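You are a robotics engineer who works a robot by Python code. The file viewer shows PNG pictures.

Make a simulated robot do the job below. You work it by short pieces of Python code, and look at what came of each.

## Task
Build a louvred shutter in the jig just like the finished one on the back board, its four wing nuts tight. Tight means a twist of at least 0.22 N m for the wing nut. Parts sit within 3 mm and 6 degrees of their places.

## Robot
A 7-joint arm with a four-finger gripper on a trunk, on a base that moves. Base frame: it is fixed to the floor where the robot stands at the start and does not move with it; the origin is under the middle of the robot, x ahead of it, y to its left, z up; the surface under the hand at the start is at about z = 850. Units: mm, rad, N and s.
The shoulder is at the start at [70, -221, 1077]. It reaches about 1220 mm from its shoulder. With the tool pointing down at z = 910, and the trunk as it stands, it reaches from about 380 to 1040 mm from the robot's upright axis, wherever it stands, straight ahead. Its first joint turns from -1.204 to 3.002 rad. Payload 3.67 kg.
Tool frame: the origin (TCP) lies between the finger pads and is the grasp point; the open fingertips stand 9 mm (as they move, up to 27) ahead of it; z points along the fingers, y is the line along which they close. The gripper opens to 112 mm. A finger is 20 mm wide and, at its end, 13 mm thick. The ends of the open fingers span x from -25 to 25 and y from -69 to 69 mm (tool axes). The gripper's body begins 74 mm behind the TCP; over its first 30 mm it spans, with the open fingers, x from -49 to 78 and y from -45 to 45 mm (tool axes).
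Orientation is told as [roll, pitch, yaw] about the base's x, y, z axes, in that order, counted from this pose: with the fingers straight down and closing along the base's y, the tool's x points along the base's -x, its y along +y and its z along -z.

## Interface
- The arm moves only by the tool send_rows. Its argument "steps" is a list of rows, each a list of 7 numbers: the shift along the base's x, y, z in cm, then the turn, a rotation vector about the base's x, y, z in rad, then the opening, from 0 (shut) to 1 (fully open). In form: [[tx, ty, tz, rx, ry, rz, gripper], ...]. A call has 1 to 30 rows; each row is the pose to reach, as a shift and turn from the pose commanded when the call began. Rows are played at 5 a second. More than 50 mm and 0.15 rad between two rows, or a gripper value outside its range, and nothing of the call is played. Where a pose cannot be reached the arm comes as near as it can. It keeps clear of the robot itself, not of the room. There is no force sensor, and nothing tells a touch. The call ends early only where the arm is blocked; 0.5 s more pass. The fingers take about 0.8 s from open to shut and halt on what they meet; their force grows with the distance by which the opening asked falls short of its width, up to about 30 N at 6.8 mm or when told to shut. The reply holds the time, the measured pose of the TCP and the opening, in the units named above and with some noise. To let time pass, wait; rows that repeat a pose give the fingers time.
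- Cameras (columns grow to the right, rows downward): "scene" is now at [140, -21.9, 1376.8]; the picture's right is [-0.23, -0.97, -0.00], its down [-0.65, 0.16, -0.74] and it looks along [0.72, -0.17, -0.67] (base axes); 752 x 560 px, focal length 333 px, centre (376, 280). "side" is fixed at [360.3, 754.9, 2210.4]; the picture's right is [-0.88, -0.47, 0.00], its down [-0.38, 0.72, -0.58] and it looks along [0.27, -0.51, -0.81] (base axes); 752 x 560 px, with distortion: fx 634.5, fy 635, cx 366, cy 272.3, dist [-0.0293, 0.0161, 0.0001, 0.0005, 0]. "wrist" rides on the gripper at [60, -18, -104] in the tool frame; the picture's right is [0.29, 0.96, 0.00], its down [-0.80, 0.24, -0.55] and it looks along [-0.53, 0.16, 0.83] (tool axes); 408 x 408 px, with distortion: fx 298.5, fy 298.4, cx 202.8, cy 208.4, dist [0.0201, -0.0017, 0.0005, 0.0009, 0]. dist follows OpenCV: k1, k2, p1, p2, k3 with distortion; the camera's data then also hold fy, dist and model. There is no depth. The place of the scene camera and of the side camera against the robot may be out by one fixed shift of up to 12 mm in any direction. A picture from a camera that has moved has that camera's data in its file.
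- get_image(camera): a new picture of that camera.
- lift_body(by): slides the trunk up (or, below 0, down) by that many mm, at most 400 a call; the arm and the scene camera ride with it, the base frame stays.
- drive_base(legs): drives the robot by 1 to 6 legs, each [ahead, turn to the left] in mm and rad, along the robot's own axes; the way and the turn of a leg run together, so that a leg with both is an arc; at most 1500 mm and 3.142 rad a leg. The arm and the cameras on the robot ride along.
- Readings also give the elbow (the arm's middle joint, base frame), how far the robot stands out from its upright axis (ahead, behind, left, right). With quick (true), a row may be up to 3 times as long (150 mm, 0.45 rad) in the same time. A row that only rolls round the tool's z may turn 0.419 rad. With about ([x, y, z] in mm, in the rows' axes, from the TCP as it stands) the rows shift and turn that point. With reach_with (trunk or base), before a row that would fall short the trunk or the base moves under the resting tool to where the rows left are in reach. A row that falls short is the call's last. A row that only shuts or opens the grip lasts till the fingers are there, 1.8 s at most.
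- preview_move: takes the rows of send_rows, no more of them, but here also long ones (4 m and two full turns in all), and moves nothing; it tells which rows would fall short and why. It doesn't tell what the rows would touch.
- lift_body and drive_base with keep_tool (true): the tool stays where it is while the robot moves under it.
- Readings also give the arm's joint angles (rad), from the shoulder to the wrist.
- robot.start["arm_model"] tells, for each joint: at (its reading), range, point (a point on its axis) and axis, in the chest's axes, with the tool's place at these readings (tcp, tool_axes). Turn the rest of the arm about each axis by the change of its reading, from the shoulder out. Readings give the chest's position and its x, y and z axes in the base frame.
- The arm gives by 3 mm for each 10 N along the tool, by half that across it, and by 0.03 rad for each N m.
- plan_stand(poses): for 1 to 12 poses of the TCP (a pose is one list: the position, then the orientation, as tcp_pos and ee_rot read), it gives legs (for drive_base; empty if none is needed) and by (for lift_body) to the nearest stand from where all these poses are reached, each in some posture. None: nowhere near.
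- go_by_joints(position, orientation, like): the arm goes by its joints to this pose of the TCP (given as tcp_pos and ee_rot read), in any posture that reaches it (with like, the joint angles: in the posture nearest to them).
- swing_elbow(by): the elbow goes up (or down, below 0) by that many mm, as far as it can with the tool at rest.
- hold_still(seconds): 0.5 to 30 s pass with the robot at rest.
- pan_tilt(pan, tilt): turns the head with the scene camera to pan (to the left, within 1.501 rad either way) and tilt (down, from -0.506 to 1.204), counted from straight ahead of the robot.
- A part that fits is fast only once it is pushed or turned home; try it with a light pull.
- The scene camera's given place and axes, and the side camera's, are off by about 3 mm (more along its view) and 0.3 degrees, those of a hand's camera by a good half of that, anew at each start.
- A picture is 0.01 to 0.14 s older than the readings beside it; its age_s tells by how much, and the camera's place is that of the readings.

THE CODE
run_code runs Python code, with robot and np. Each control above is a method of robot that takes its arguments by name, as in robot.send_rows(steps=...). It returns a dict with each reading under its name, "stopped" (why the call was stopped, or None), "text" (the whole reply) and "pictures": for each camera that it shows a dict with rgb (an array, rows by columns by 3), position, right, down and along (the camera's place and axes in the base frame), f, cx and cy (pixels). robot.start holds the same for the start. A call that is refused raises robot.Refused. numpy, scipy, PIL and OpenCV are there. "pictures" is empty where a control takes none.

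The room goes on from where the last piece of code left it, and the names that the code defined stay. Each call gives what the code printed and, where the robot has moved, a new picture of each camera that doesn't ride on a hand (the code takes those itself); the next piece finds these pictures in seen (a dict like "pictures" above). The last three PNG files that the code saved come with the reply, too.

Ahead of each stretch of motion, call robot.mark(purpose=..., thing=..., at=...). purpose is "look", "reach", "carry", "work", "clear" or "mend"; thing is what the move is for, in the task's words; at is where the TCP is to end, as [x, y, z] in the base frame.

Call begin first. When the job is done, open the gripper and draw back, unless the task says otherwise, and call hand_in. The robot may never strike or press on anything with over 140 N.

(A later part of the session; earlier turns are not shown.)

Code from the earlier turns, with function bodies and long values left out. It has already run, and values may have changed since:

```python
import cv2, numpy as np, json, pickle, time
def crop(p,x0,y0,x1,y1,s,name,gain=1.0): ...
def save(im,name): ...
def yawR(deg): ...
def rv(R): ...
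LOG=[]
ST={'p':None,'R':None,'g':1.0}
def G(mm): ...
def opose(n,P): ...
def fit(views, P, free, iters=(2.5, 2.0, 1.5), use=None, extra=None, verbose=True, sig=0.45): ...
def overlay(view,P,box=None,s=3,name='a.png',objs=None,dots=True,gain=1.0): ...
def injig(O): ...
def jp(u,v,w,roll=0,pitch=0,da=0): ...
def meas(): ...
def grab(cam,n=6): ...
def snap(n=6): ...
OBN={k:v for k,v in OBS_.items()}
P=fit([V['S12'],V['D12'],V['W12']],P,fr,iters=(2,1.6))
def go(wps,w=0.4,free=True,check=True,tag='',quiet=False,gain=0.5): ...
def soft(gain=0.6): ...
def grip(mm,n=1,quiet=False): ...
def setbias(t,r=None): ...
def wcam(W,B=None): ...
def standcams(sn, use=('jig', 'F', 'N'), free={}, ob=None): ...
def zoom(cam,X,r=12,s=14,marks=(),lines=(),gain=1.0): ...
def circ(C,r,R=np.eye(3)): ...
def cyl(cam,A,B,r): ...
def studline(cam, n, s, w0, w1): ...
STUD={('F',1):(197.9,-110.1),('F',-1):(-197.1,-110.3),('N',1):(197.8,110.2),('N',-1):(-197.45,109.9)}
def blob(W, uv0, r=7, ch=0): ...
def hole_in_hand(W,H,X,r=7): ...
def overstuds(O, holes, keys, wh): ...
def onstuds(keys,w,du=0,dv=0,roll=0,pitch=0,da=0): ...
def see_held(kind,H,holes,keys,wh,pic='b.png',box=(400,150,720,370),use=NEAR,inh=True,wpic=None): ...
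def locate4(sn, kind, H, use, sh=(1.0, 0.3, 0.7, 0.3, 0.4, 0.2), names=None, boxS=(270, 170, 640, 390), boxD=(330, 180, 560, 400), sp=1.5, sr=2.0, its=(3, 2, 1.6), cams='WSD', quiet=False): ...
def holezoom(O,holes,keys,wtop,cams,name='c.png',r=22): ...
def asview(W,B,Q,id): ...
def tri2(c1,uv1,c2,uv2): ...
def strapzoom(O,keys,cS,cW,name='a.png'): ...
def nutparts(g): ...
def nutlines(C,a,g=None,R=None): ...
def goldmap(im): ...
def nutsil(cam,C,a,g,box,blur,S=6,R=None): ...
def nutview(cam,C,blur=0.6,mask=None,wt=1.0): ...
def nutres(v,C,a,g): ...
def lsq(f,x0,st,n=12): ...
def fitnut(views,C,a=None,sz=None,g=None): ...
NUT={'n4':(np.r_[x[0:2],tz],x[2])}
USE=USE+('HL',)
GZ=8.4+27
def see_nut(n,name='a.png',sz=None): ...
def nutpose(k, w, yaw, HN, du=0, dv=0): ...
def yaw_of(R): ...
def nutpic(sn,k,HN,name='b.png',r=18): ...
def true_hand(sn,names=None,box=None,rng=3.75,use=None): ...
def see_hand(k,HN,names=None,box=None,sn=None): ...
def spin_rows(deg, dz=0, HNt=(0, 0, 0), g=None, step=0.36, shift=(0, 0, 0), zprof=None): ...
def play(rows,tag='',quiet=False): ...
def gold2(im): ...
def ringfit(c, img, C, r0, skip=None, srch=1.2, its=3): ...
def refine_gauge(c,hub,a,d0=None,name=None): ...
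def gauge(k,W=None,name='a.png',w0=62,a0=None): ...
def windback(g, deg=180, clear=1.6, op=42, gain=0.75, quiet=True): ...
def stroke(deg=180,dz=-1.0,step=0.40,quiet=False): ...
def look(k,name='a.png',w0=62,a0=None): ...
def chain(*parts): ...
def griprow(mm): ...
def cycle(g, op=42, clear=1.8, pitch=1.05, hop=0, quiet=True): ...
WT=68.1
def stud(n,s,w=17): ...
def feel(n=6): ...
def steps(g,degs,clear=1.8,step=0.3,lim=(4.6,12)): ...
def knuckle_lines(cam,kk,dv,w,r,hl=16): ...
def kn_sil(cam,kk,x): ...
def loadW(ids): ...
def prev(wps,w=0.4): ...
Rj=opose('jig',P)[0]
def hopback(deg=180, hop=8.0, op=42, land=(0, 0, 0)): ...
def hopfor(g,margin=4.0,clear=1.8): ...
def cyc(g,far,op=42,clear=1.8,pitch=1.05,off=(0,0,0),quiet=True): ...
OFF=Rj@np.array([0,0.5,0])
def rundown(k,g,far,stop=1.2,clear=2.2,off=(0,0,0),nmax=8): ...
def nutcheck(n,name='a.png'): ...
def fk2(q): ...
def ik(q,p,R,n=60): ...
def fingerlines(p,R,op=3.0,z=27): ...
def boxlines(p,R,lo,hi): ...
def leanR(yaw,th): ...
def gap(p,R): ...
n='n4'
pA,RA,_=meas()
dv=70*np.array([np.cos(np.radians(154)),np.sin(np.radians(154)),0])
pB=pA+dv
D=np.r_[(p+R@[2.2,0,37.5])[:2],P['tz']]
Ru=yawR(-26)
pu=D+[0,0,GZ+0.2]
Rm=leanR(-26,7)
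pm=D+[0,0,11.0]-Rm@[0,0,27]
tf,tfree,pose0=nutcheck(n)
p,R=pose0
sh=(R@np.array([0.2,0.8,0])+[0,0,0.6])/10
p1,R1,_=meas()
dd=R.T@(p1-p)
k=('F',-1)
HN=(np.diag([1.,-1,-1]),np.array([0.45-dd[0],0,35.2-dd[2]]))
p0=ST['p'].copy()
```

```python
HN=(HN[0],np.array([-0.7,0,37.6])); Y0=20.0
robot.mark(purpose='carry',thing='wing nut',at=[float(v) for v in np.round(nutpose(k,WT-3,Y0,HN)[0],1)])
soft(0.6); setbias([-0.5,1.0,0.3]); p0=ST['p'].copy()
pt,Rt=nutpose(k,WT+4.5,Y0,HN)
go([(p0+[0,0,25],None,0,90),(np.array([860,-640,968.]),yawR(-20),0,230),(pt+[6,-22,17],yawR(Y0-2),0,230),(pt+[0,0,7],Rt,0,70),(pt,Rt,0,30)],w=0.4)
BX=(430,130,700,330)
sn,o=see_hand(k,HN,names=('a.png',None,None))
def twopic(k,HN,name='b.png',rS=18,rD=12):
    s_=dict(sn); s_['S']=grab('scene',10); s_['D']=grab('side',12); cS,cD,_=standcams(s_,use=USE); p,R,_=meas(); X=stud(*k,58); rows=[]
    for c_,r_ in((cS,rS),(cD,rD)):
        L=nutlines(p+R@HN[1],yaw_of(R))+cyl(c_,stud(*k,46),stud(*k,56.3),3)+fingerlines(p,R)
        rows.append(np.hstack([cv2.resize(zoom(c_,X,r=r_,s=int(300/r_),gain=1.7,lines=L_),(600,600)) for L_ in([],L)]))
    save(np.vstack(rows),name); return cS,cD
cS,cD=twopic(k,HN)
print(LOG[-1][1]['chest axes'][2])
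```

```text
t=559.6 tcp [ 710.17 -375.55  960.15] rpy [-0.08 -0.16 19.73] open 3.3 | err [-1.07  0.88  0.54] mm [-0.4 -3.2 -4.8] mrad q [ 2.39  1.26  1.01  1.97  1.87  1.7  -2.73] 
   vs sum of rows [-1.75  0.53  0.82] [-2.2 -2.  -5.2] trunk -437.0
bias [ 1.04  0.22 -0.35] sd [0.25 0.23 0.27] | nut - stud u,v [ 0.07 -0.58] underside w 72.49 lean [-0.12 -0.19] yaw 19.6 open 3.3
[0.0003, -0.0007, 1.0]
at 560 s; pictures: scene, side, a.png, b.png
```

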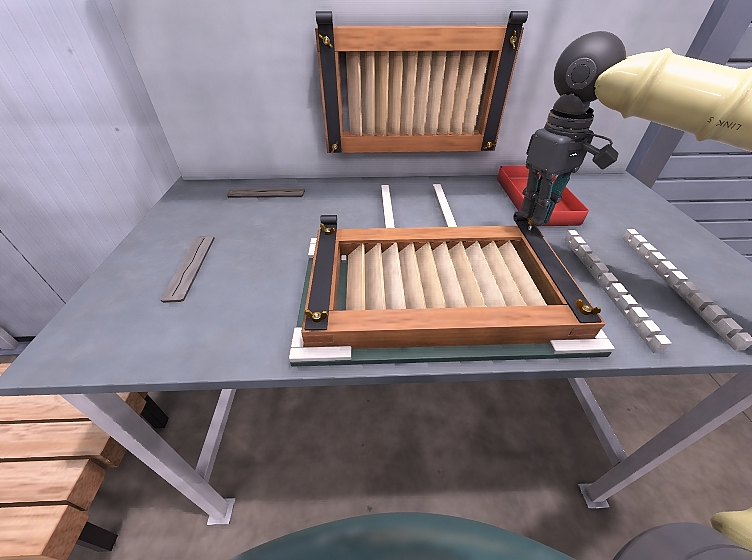

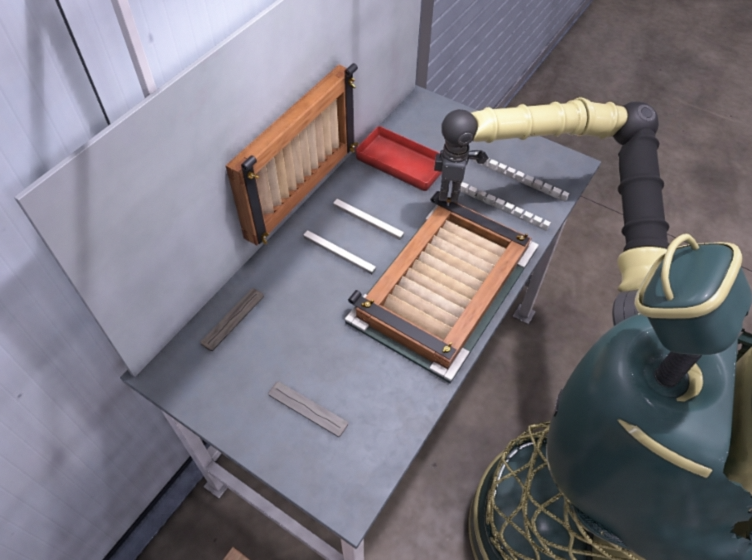

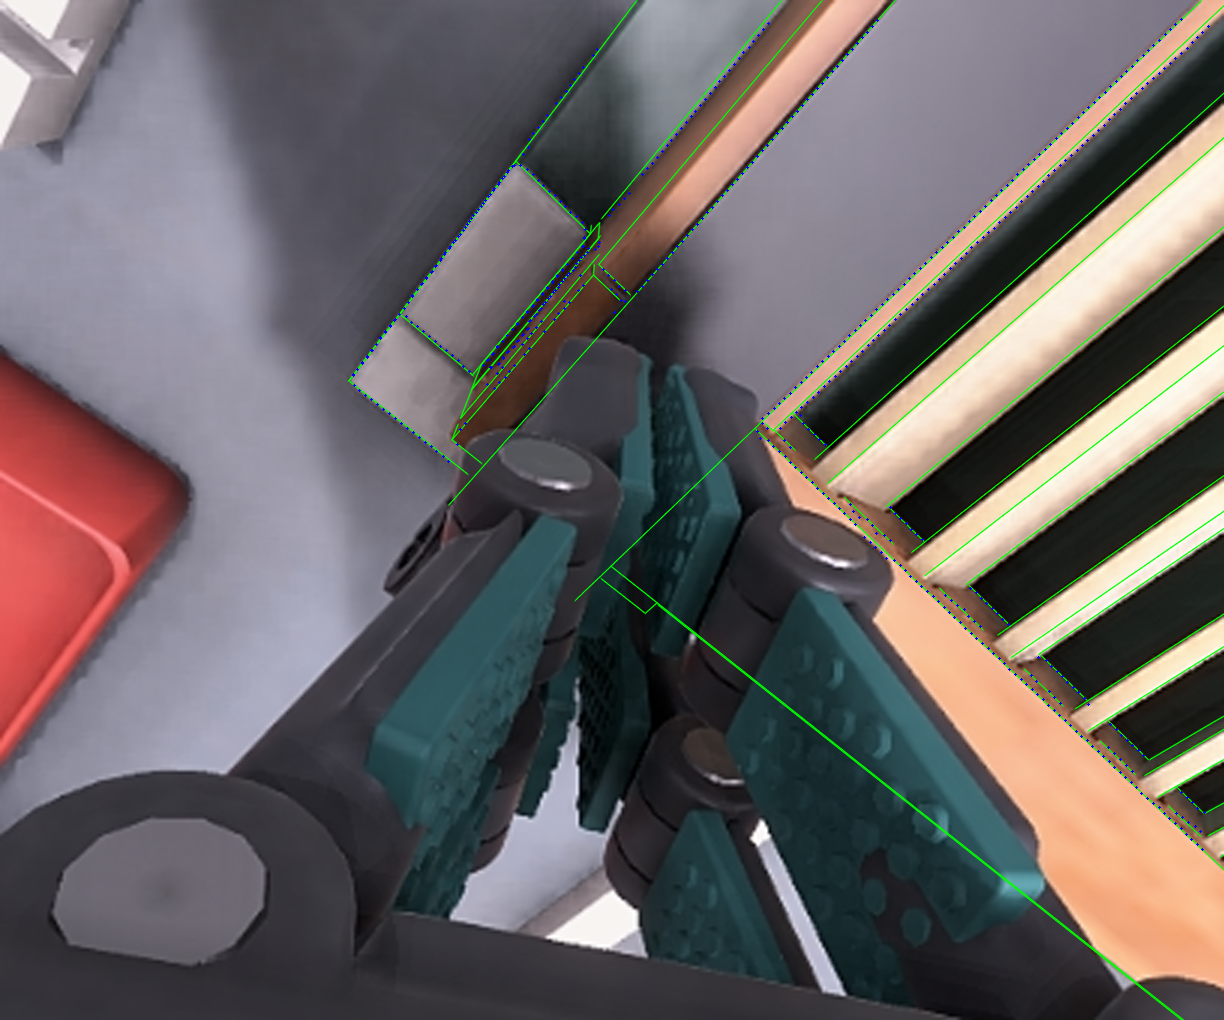

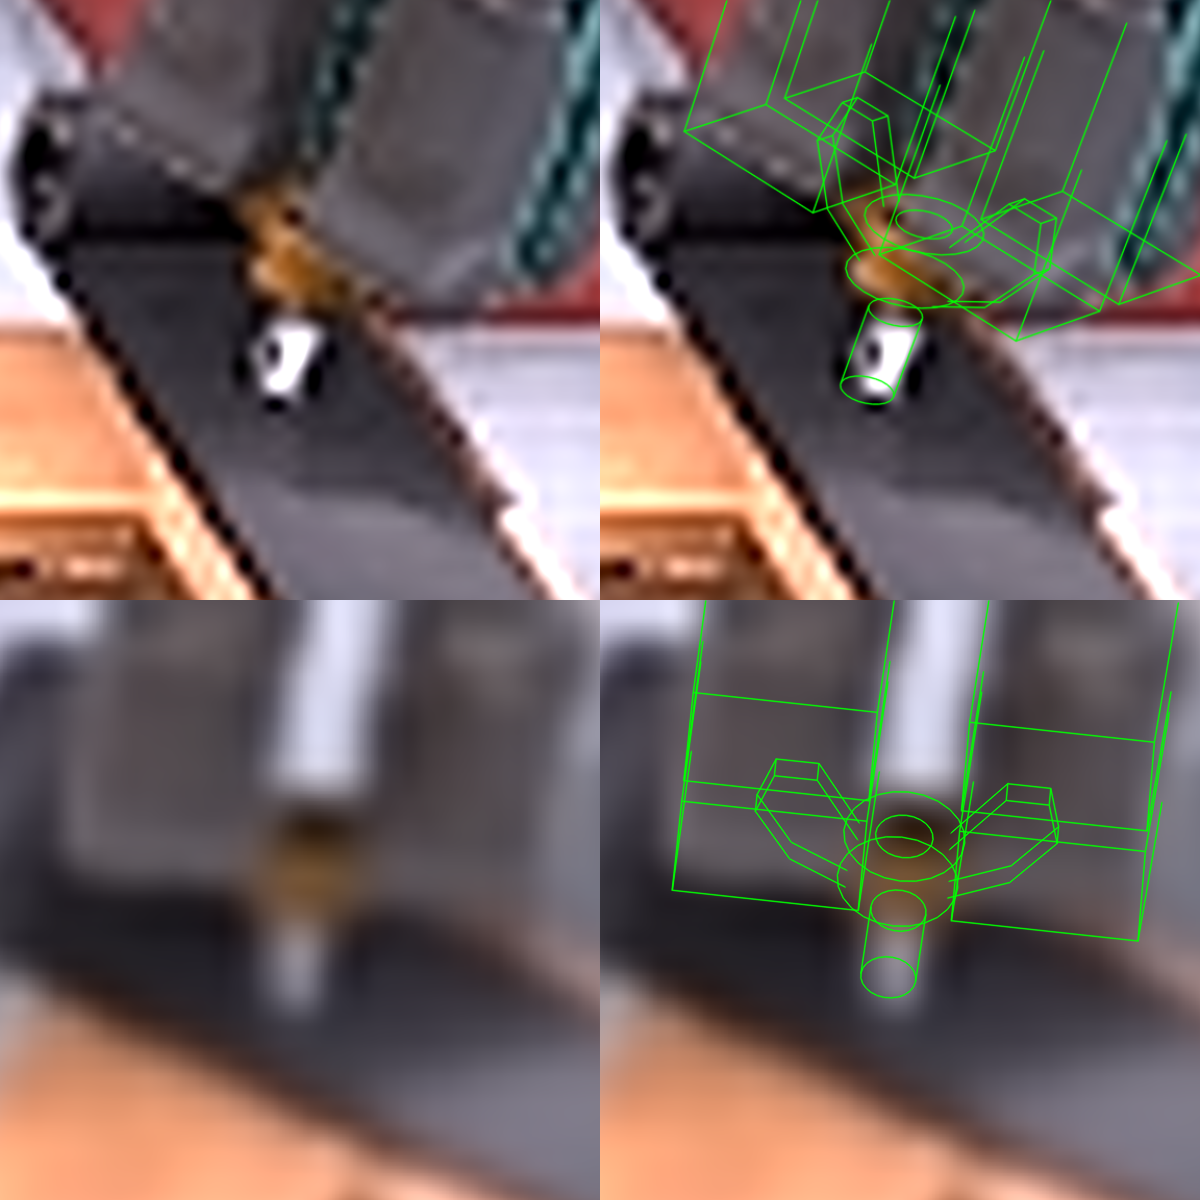

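```python
HN=(HN[0],np.array([-0.3,0,37.0]))
lat=Rj@np.array([0.1,0.2,0]); dn=np.array([0,0,-7.9])
play(np.array([np.r_[(lat*a+dn*f)/10,0,0,0,0] for a,f in ((1,0.25),(1,0.5),(1,0.7),(1,0.87),(1,1.0))]))
sn,o=see_hand(k,HN)
cS,cD=twopic(k,HN)
print(LOG[-1][1]['chest axes'][2])
```

```text
t=560.9 tcp [ 710.76 -378.14  952.94] rpy [-0.02 -0.11 19.53] open 3.3 | err [-0.29 -1.83  1.23] mm [ 0.3 -1.9 -8.3] mrad q [ 2.39  1.27  1.01  1.98  1.86  1.69 -2.73] 
bias [ 1.83  1.61 -1.07] sd [0.23 0.22 0.22] | nut - stud u,v [-0.43 -0.07] underside w 65.81 lean [ 0.06 -0.15] yaw 19.6 open 3.3
[0.0003, -0.0006, 1.0]
at 561 s; pictures: scene, side, b.png
```

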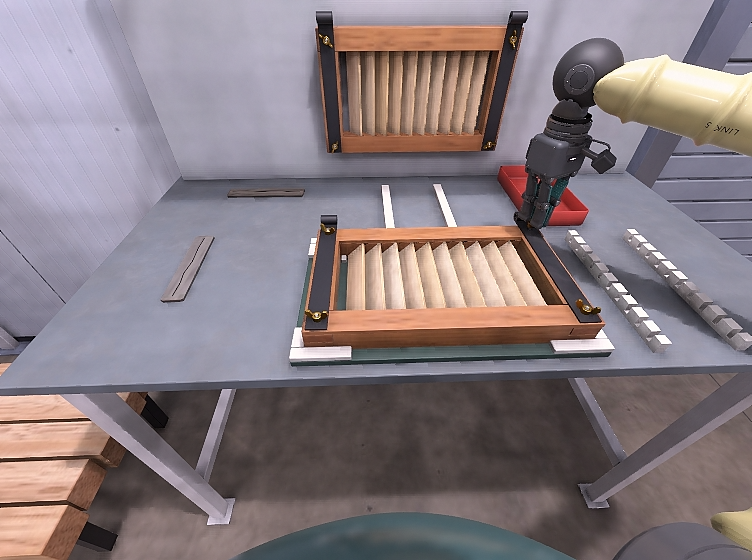

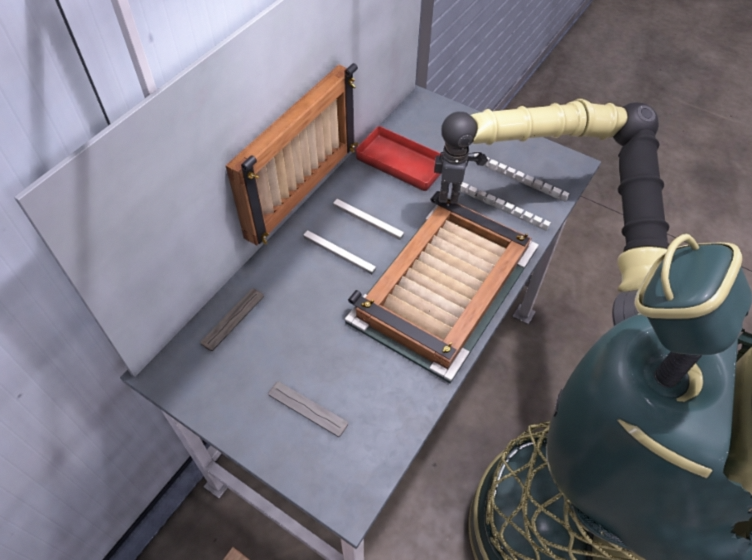

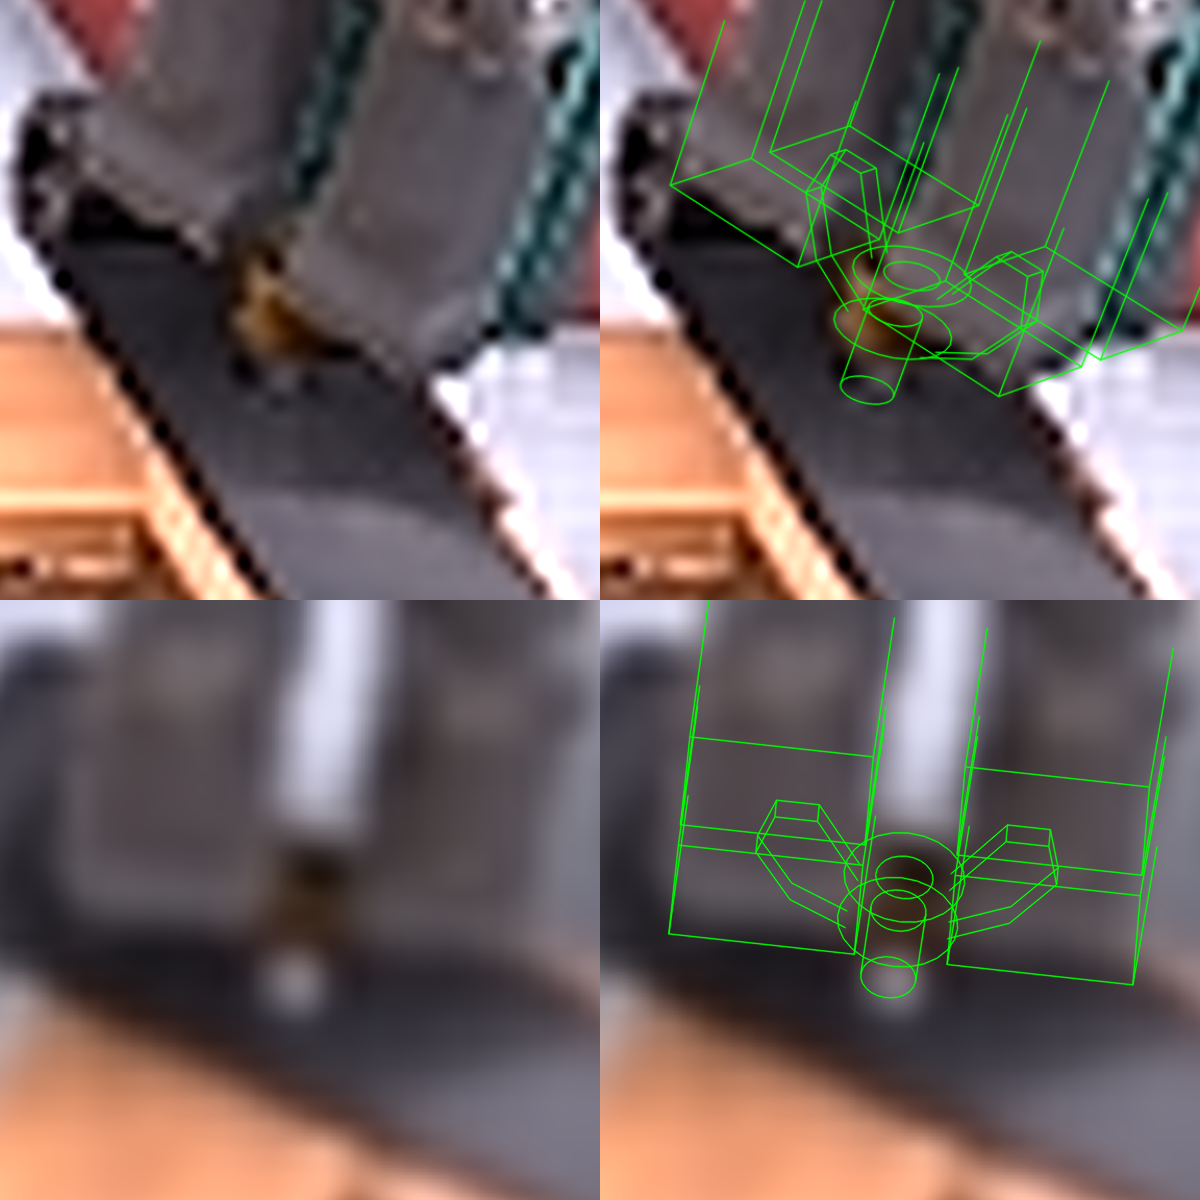

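```python
robot.mark(purpose='work',thing='wing nut',at=[float(v) for v in np.round(stud(*k,56.3)+[0,0,27],1)])
Ya=yaw_of(ST['R'])
press=np.array([[0,0,-0.13,0,0,0,0.]])
rows=chain(press,spin_rows(-(Ya+185.8),dz=-0.9,HNt=HN[1],step=0.32,shift=(0,0.3,-0.9)),griprow(42),hopback(180,6.0,42))
t_=robot.preview_move(steps=rows.tolist())['text']; print(len(rows),Ya,t_)
assert t_.startswith('every')
play(rows)
g=look(k,'a.png',w0=63); GD=[g['d']]; print(LOG[-1][1]['chest axes'][2])
```

```text
26 19.999999999999996 every row is in reach
t=566.8 tcp [ 714.56 -376.41  947.39] rpy [ 0.12  0.05 -6.09] open 41.8 | err [ 2.93 -0.48 -1.22] mm [ 2.1  0.7 -5. ] mrad q [ 2.4   1.26  0.98  1.98  1.87  1.67 -2.28] 
tip -2.95 mm over the hub top (side -0.1 px, r 6.9 2.0) | wings 177.5, hand 173.8 | hub top in tool [-0.3  0.2 29.4] cost 64
[0.0002, -0.0007, 1.0]
at 567 s; pictures: scene, side, a.png
```

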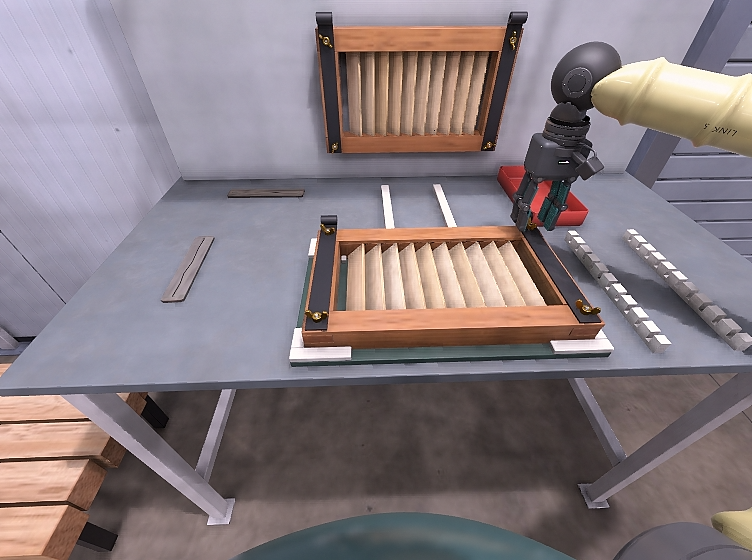

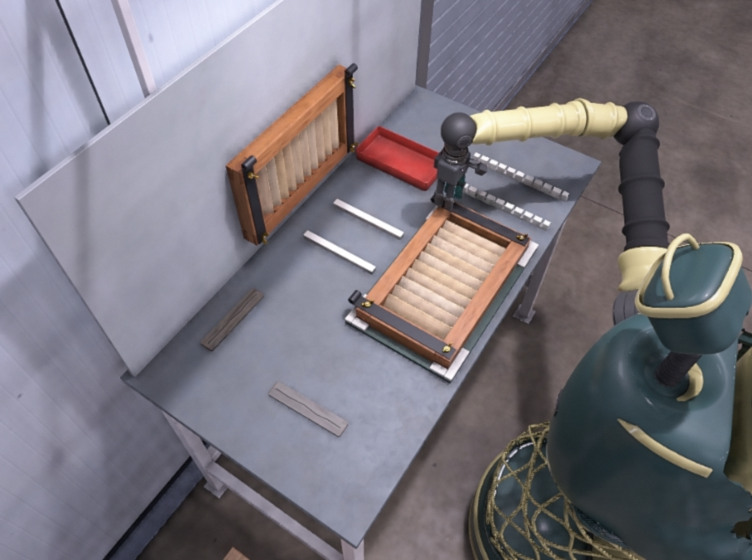

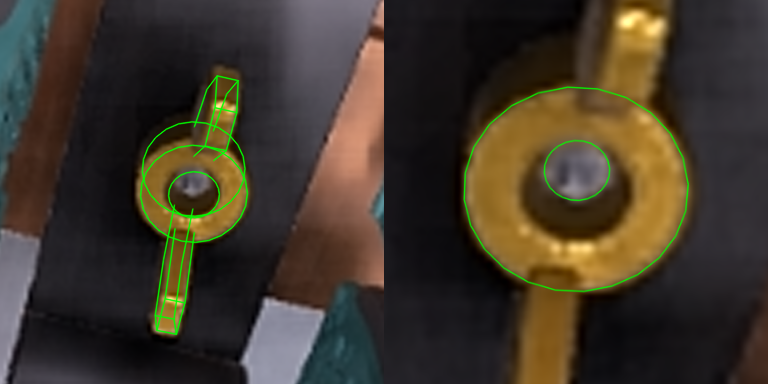

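```python
g=rundown(k,g,True,stop=1.5,clear=2.2,off=OFF,nmax=9)
print(np.round(GD,2),np.round(np.array(GD)-0.5*np.arange(len(GD)),2), LOG[-1][1]['time_s'], LOG[-1][1]['joint angles'])
save(g['pic'],'a.png')
```

```text
tip -2.43 mm over the hub top (side -0.1 px, r 6.8 2.0) | wings 177.8, hand 174.1 | hub top in tool [ 0.7  0.4 28.6] cost 52
tip -1.94 mm over the hub top (side -0.1 px, r 6.8 2.0) | wings 176.7, hand 174.1 | hub top in tool [-0.8  0.5 29. ] cost 58
tip -1.61 mm over the hub top (side -0.0 px, r 6.8 2.0) | wings 177.3, hand 174.0 | hub top in tool [-1.4 -0.3 27.9] cost 53
tip -1.14 mm over the hub top (side -0.1 px, r 6.8 2.0) | wings 176.2, hand 174.1 | hub top in tool [-1.1  0.2 29.8] cost 55
tip -0.70 mm over the hub top (side -0.2 px, r 6.8 2.0) | wings 176.7, hand 174.2 | hub top in tool [ 0.3 -0.1 28.8] cost 61
tip -0.21 mm over the hub top (side -0.2 px, r 6.9 2.1) | wings 175.3, hand 174.2 | hub top in tool [-2.3  0.6 29.4] cost 67
tip 0.39 mm over the hub top (side -0.1 px, r 6.8 2.0) | wings 176.4, hand 174.4 | hub top in tool [ 0.3 -1.1 28.5] cost 66
tip 0.98 mm over the hub top (side -0.1 px, r 6.8 2.1) | wings 176.8, hand 174.0 | hub top in tool [-0.6  0.8 29.9] cost 57
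[-2.95 -2.43 -1.94 -1.61 -1.14 -0.7  -0.21  0.39  0.98] [-2.95 -2.93 -2.94 -3.11 -3.14 -3.2  -3.21 -3.11 -3.02] 610.4 [2.361, 1.271, 1.023, 1.977, 1.854, 1.684, -2.276]
at 610 s; pictures: scene, side, a.png
```

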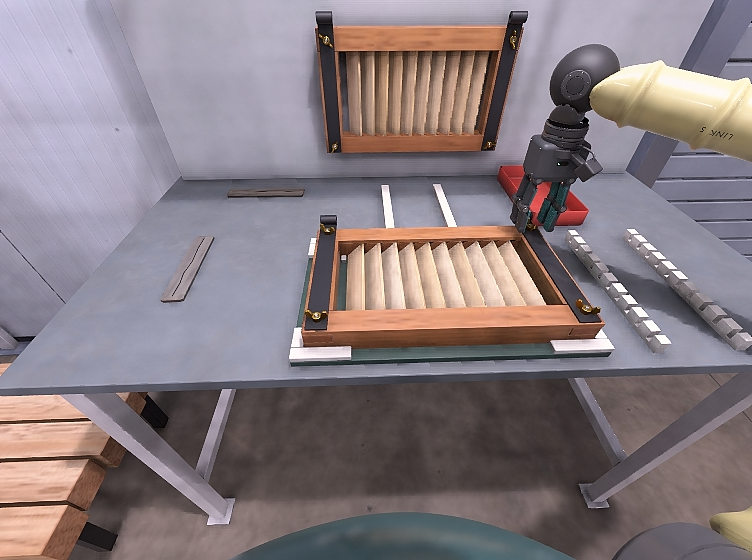

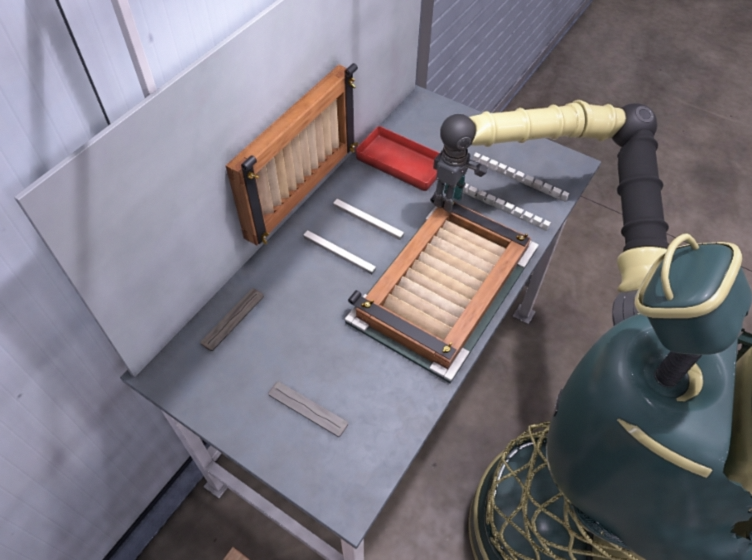

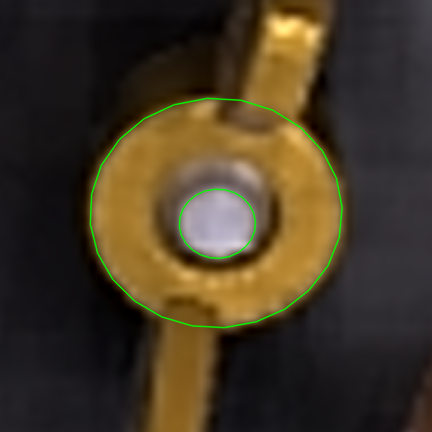

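```python
cyc(g,True,clear=2.2,off=OFF); g=look(k,None,w0=60.9-g['d']-0.5); GD.append(g['d'])
da=(g['a']-yaw_of(meas()[1])+90)%180-90
if abs(da)<8 and 1.1<g['d']<1.65:
    g_=dict(g); g_['hub']=g['hub']+OFF
    done,hit=steps(g_,[70,40,28,28,24,24],clear=2.0,step=0.3,lim=(5.0,22))
    print(done,hit,yaw_of(ST['R']))
W=grab('wrist',4); save(cv2.resize(W['rgb'],(816,816),interpolation=cv2.INTER_CUBIC),'a.png')
```

```text
tip 1.44 mm over the hub top (side -0.1 px, r 6.9 2.0) | wings 176.5, hand 174.0 | hub top in tool [-0.4  0.6 30.4] cost 62
shut: lag -2.3 open 3.4
  70 deg: lag 2.8 mrad, open 3.7, q7 -1.065
  110 deg: lag 3.8 mrad, open 3.7, q7 -0.370
  138 deg: lag 8.9 mrad, open 3.7, q7 0.110
  166 deg: lag 26.0 mrad, open 10.3, q7 0.578
166 True -171.8
at 621 s; pictures: scene, side, a.png
```

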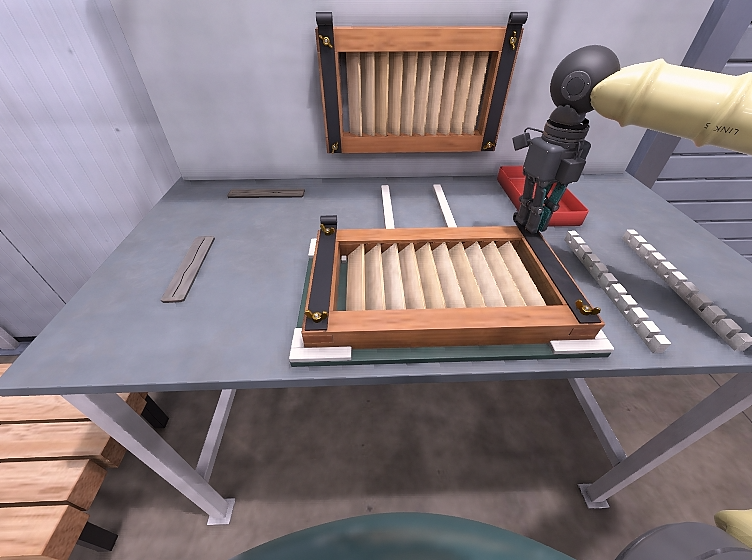

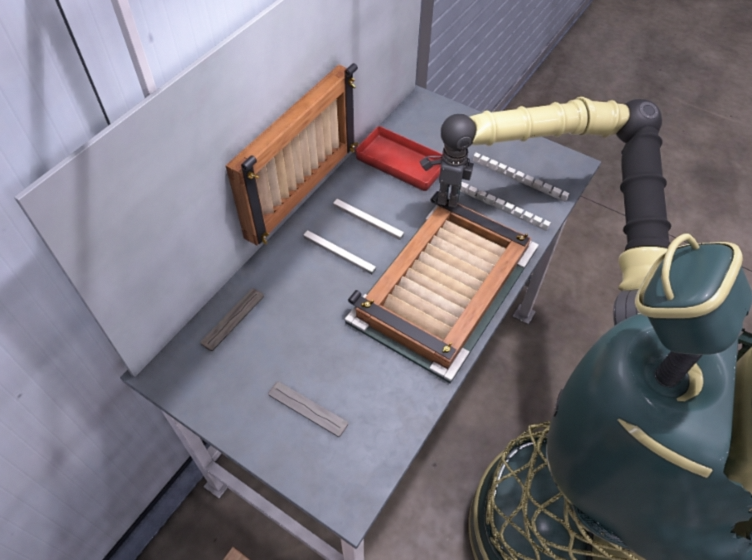

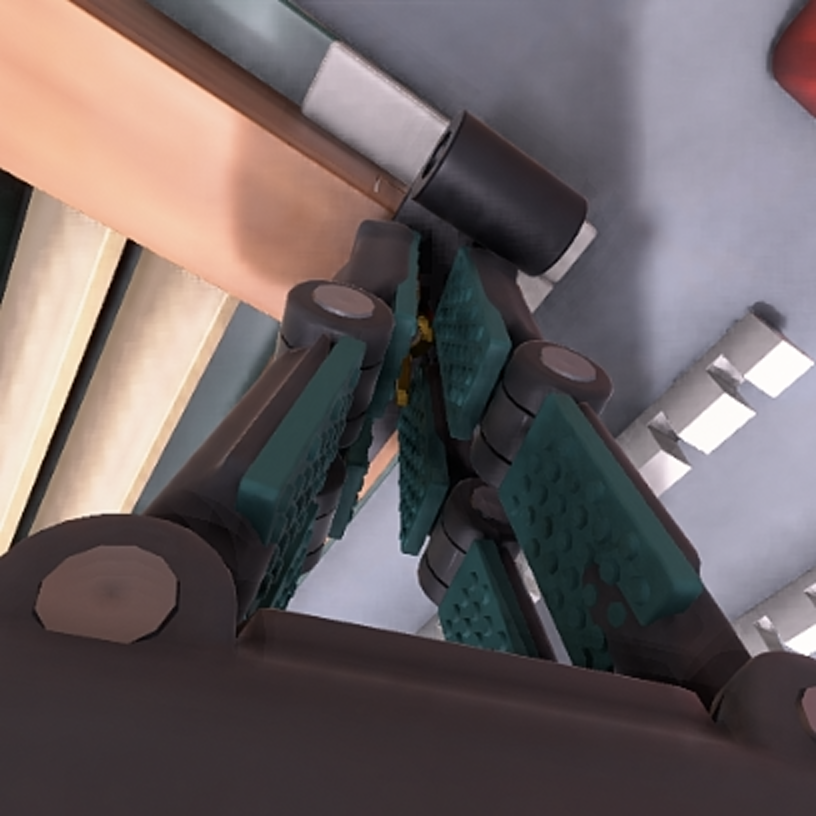

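```python
rest=np.array([640,-450,1075.])
robot.mark(purpose='clear',thing='wing nut',at=[float(v) for v in rest])
grip(18,quiet=True)
p0=ST['p'].copy()
go([(p0+[0,0,14],None,G(18),45),(p0+[0,0,40],None,G(40),110),(rest,None,1.0,170)],w=0.3)
sn=snap(8)
save(cv2.resize(sn['W']['rgb'],(816,816),interpolation=cv2.INTER_CUBIC),'a.png')
S=grab('scene',10); crop(S,280,0,630,380,3.4,'b.png',1.15)
```

```text
t=624.2 tcp [ 640.84 -451.81 1077.02] rpy [  -0.39   -0.02 -171.84] open 112.3 | err [ 0.84 -1.81  2.02] mm [ 6.7  1.4 -0.7] mrad q [2.7  1.37 0.96 1.94 1.96 1.96 0.54] 
   vs sum of rows [-0.15 -2.18  0.8 ] [8.3 0.1 0.3] trunk -437.0
at 624 s; pictures: scene, side, a.png, b.png
```

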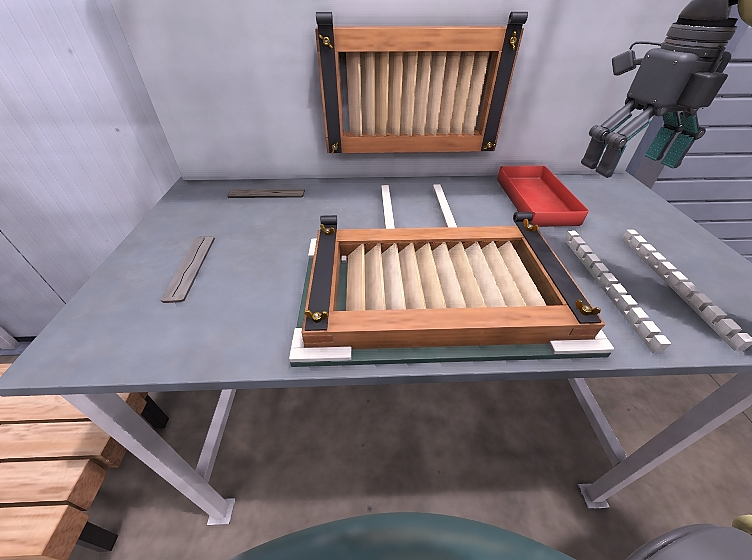

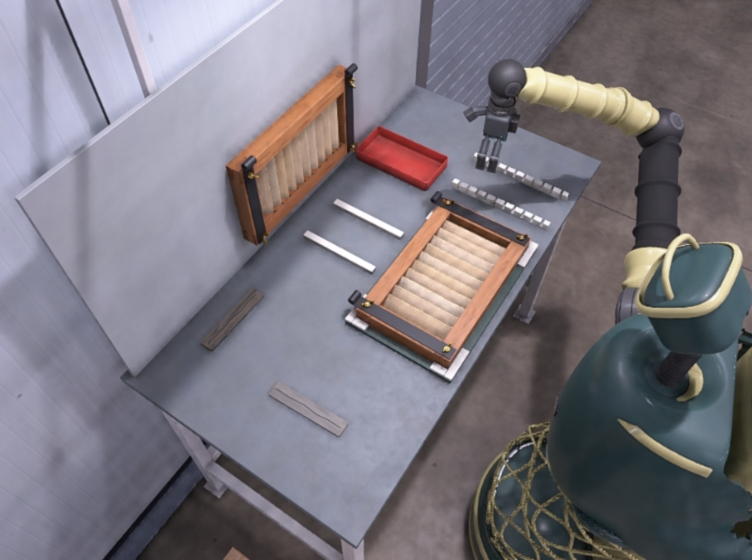

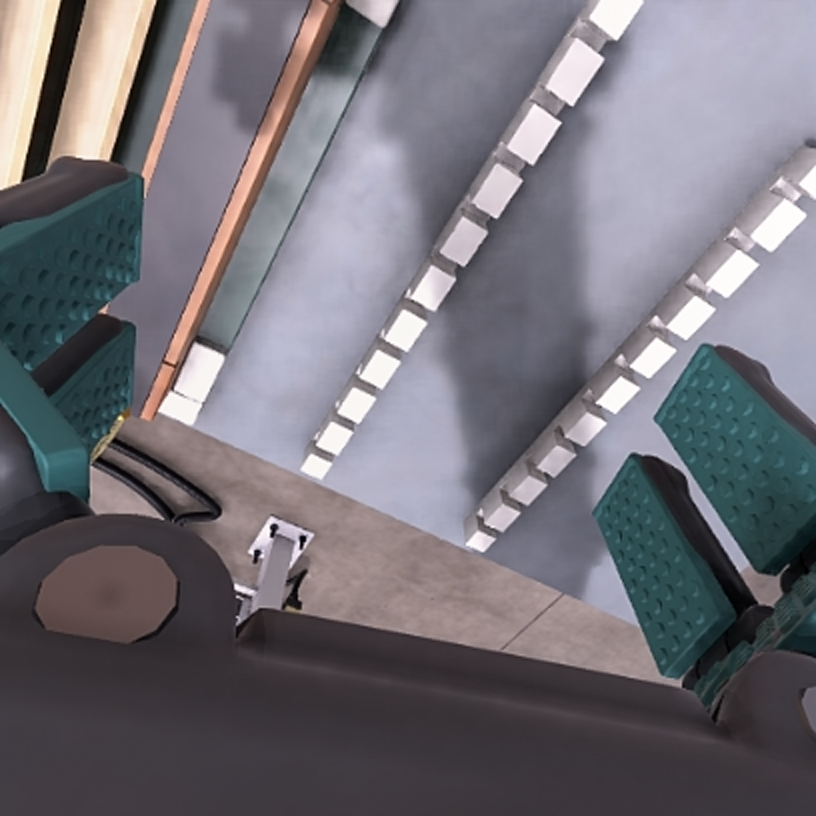

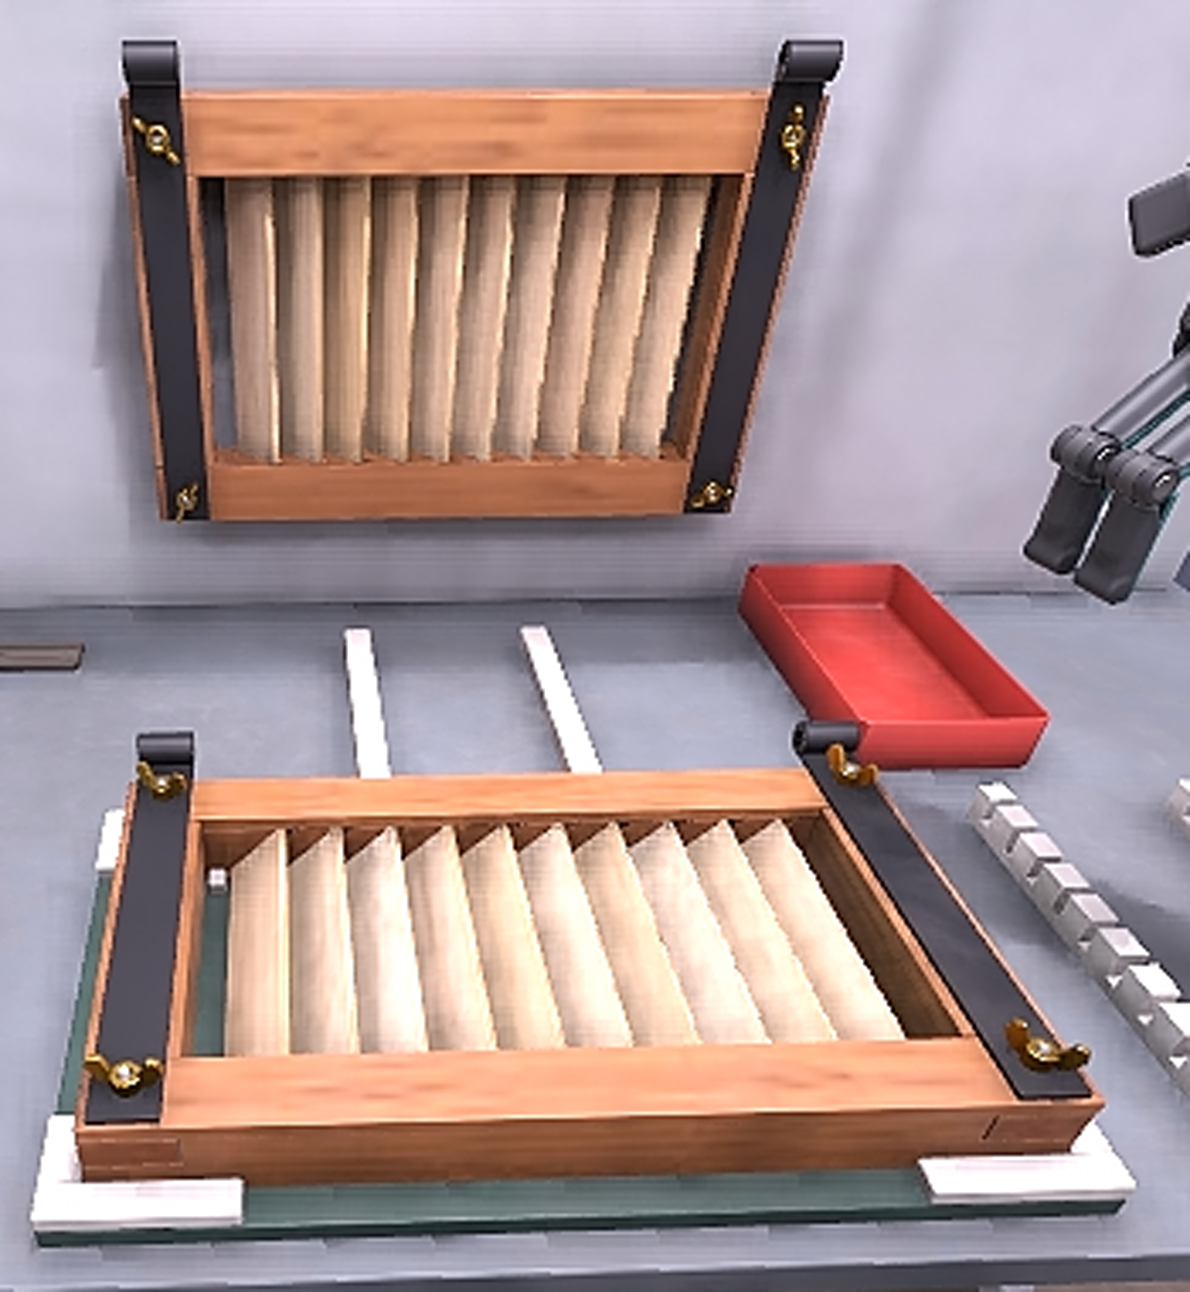

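```python
sn['S']=grab('scene',10); sn['D']=grab('side',10)
cS,cD,Q=standcams(sn,use=('jig',))
vs=dict(p=sn['S'],k='T',objs=OBN,id='ts',poly=sn['pS'],use=list(OBN)); vd=dict(p=sn['D'],k='D',objs=OBN,id='td',poly=sn['pD'],use=list(OBN))
fr={}
for i in range(6):
    for k_ in('ts','td'): fr[k_+'_%d'%i]=(0,0.5)
for nme in OBN:
    if nme!='jig':
        for c_ in 'xyz':
            Q.setdefault(nme+'.'+c_,0); fr[nme+'.'+c_]=(None,1.5)
        fr[nme+'.a']=(None,0.7)
Q2=fit([vs,vd],Q,fr,iters=(2,1.6),verbose=False)
for nme in OBN:
    if nme!='jig':
        a_,b_=injig(opose(nme,P)),injig(opose(nme,Q2)); print(nme,np.round(b_[0],1),np.round(b_[1],1),'change',np.round(b_[0]-a_[0],1))
overlay(vs,Q2,(280,195,630,380),4,'a.png')
ims=[]
for kk,a_ in ((('N',1),76),(('F',1),52),(('N',-1),43.4),(('F',-1),22)):
    C_=jp(*STUD[kk],59)[1]; ims.append(np.vstack([zoom(cS,C_+[0,0,7],r=16,s=11,gain=1.4,lines=L_) for L_ in([],nutlines(C_,a_))]))
save(np.hstack(ims),'b.png')
D0=robot.start['pictures']['side']['rgb'].astype(np.float32)
save(cv2.resize(np.hstack([D0[50:540,120:610],sn['D']['rgb'][50:540,120:610]]),None,fx=1.6,fy=1.6,interpolation=cv2.INTER_CUBIC),'c.png')
```

```text
F [   1.5 -110.6   11.3] [ 0.   0.  -0.2] change [ 1.1 -0.3 -0.1]
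N [  0.3 109.1  11.5] [ 0.   0.  -0.1] change [ 0.2 -0.9  0.3]
p9 [158.3  -0.2  17.9] [ 46.3   0.  -90.1] change [0.5 0.  1. ]
p8 [126.3  -0.2  17.9] [ 46.3   0.  -90.1] change [0.5 0.  1. ]
p7 [93.5 -0.2 16.5] [ 46.3   0.  -90.3] change [-0.3  0.  -0.4]
p6 [61.6 -0.2 16.7] [ 46.3   0.  -89.9] change [-0.3  0.  -0.2]
p5 [30.  -0.2 16.5] [ 46.3   0.  -90.1] change [ 0.   0.  -0.4]
p4 [-2.1 -0.2 16.6] [ 46.3   0.  -89.9] change [-0.1 -0.  -0.3]
p3 [-33.9  -0.2  16.7] [ 46.3   0.  -90.1] change [ 0.  -0.  -0.2]
p2 [-65.3  -0.2  16.3] [ 46.3   0.  -90.3] change [ 0.5 -0.  -0.6]
p1 [-97.4  -0.2  16.5] [ 46.3   0.  -90. ] change [ 0.4 -0.  -0.4]
p0 [-129.4   -0.2   16.9] [ 46.3   0.  -89.9] change [ 0.4  0.  -0. ]
RR [-197.8   -0.3   11.9] [  0.    0.  -90.2] change [0.  0.3 0.8]
RL [198.3  -2.1   9. ] [  0.    0.  -89.9] change [-0.9 -1.8 -2.1]
CN [ -0.6 110.1  46.4] [ 0.  0. -0.] change [-0.5 -0.1  0.1]
CF [   0.2 -110.9   46.1] [ 0.  0. -0.] change [-0.   0.  -0.3]
HR [-196.1   -0.6   54.1] [  0.    0.  -89.7] change [ 0.3  0.  -0.1]
HL [198.    0.1  53.9] [  0.   0. -90.] change [-0.8  0.  -0.3]
at 624 s; pictures: a.png, b.png, c.png
```

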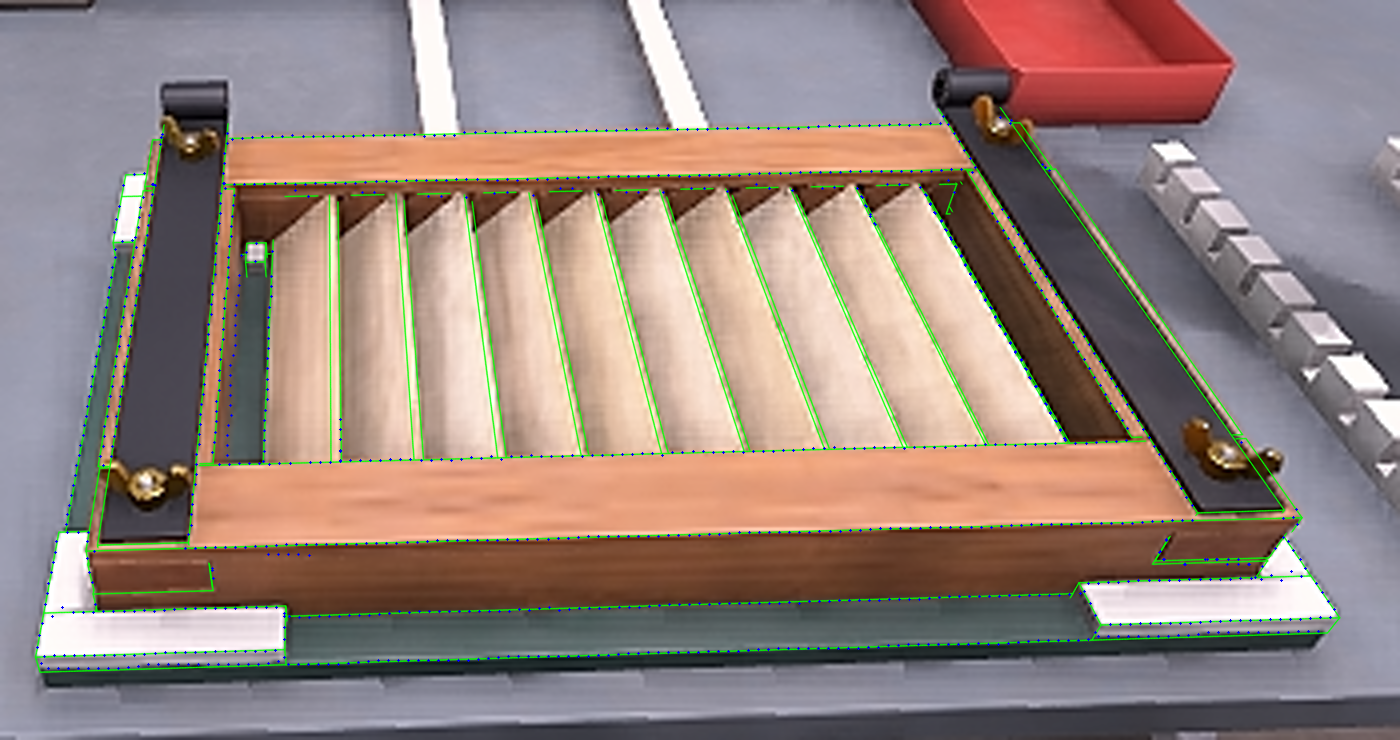

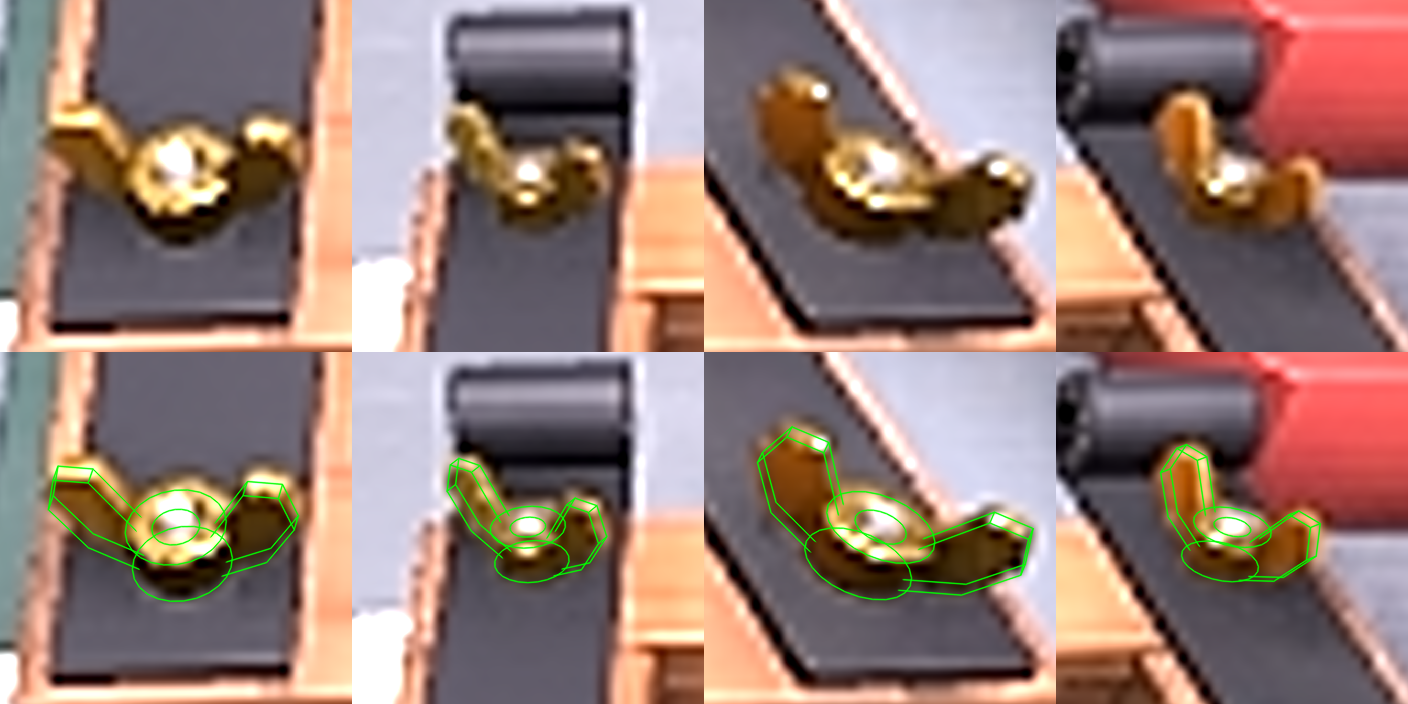

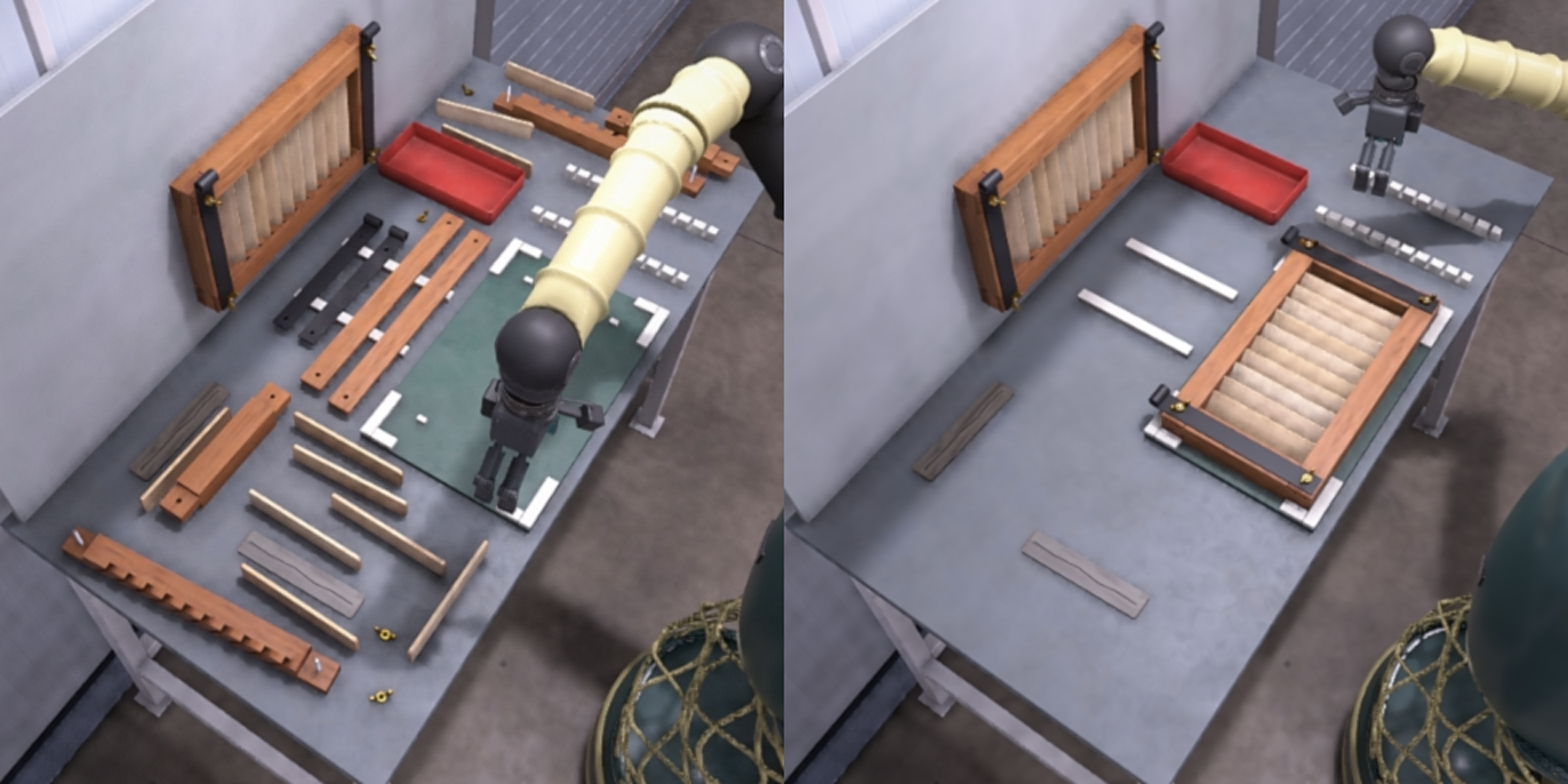

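Request:
hand_in()

```text
Handed in.
```

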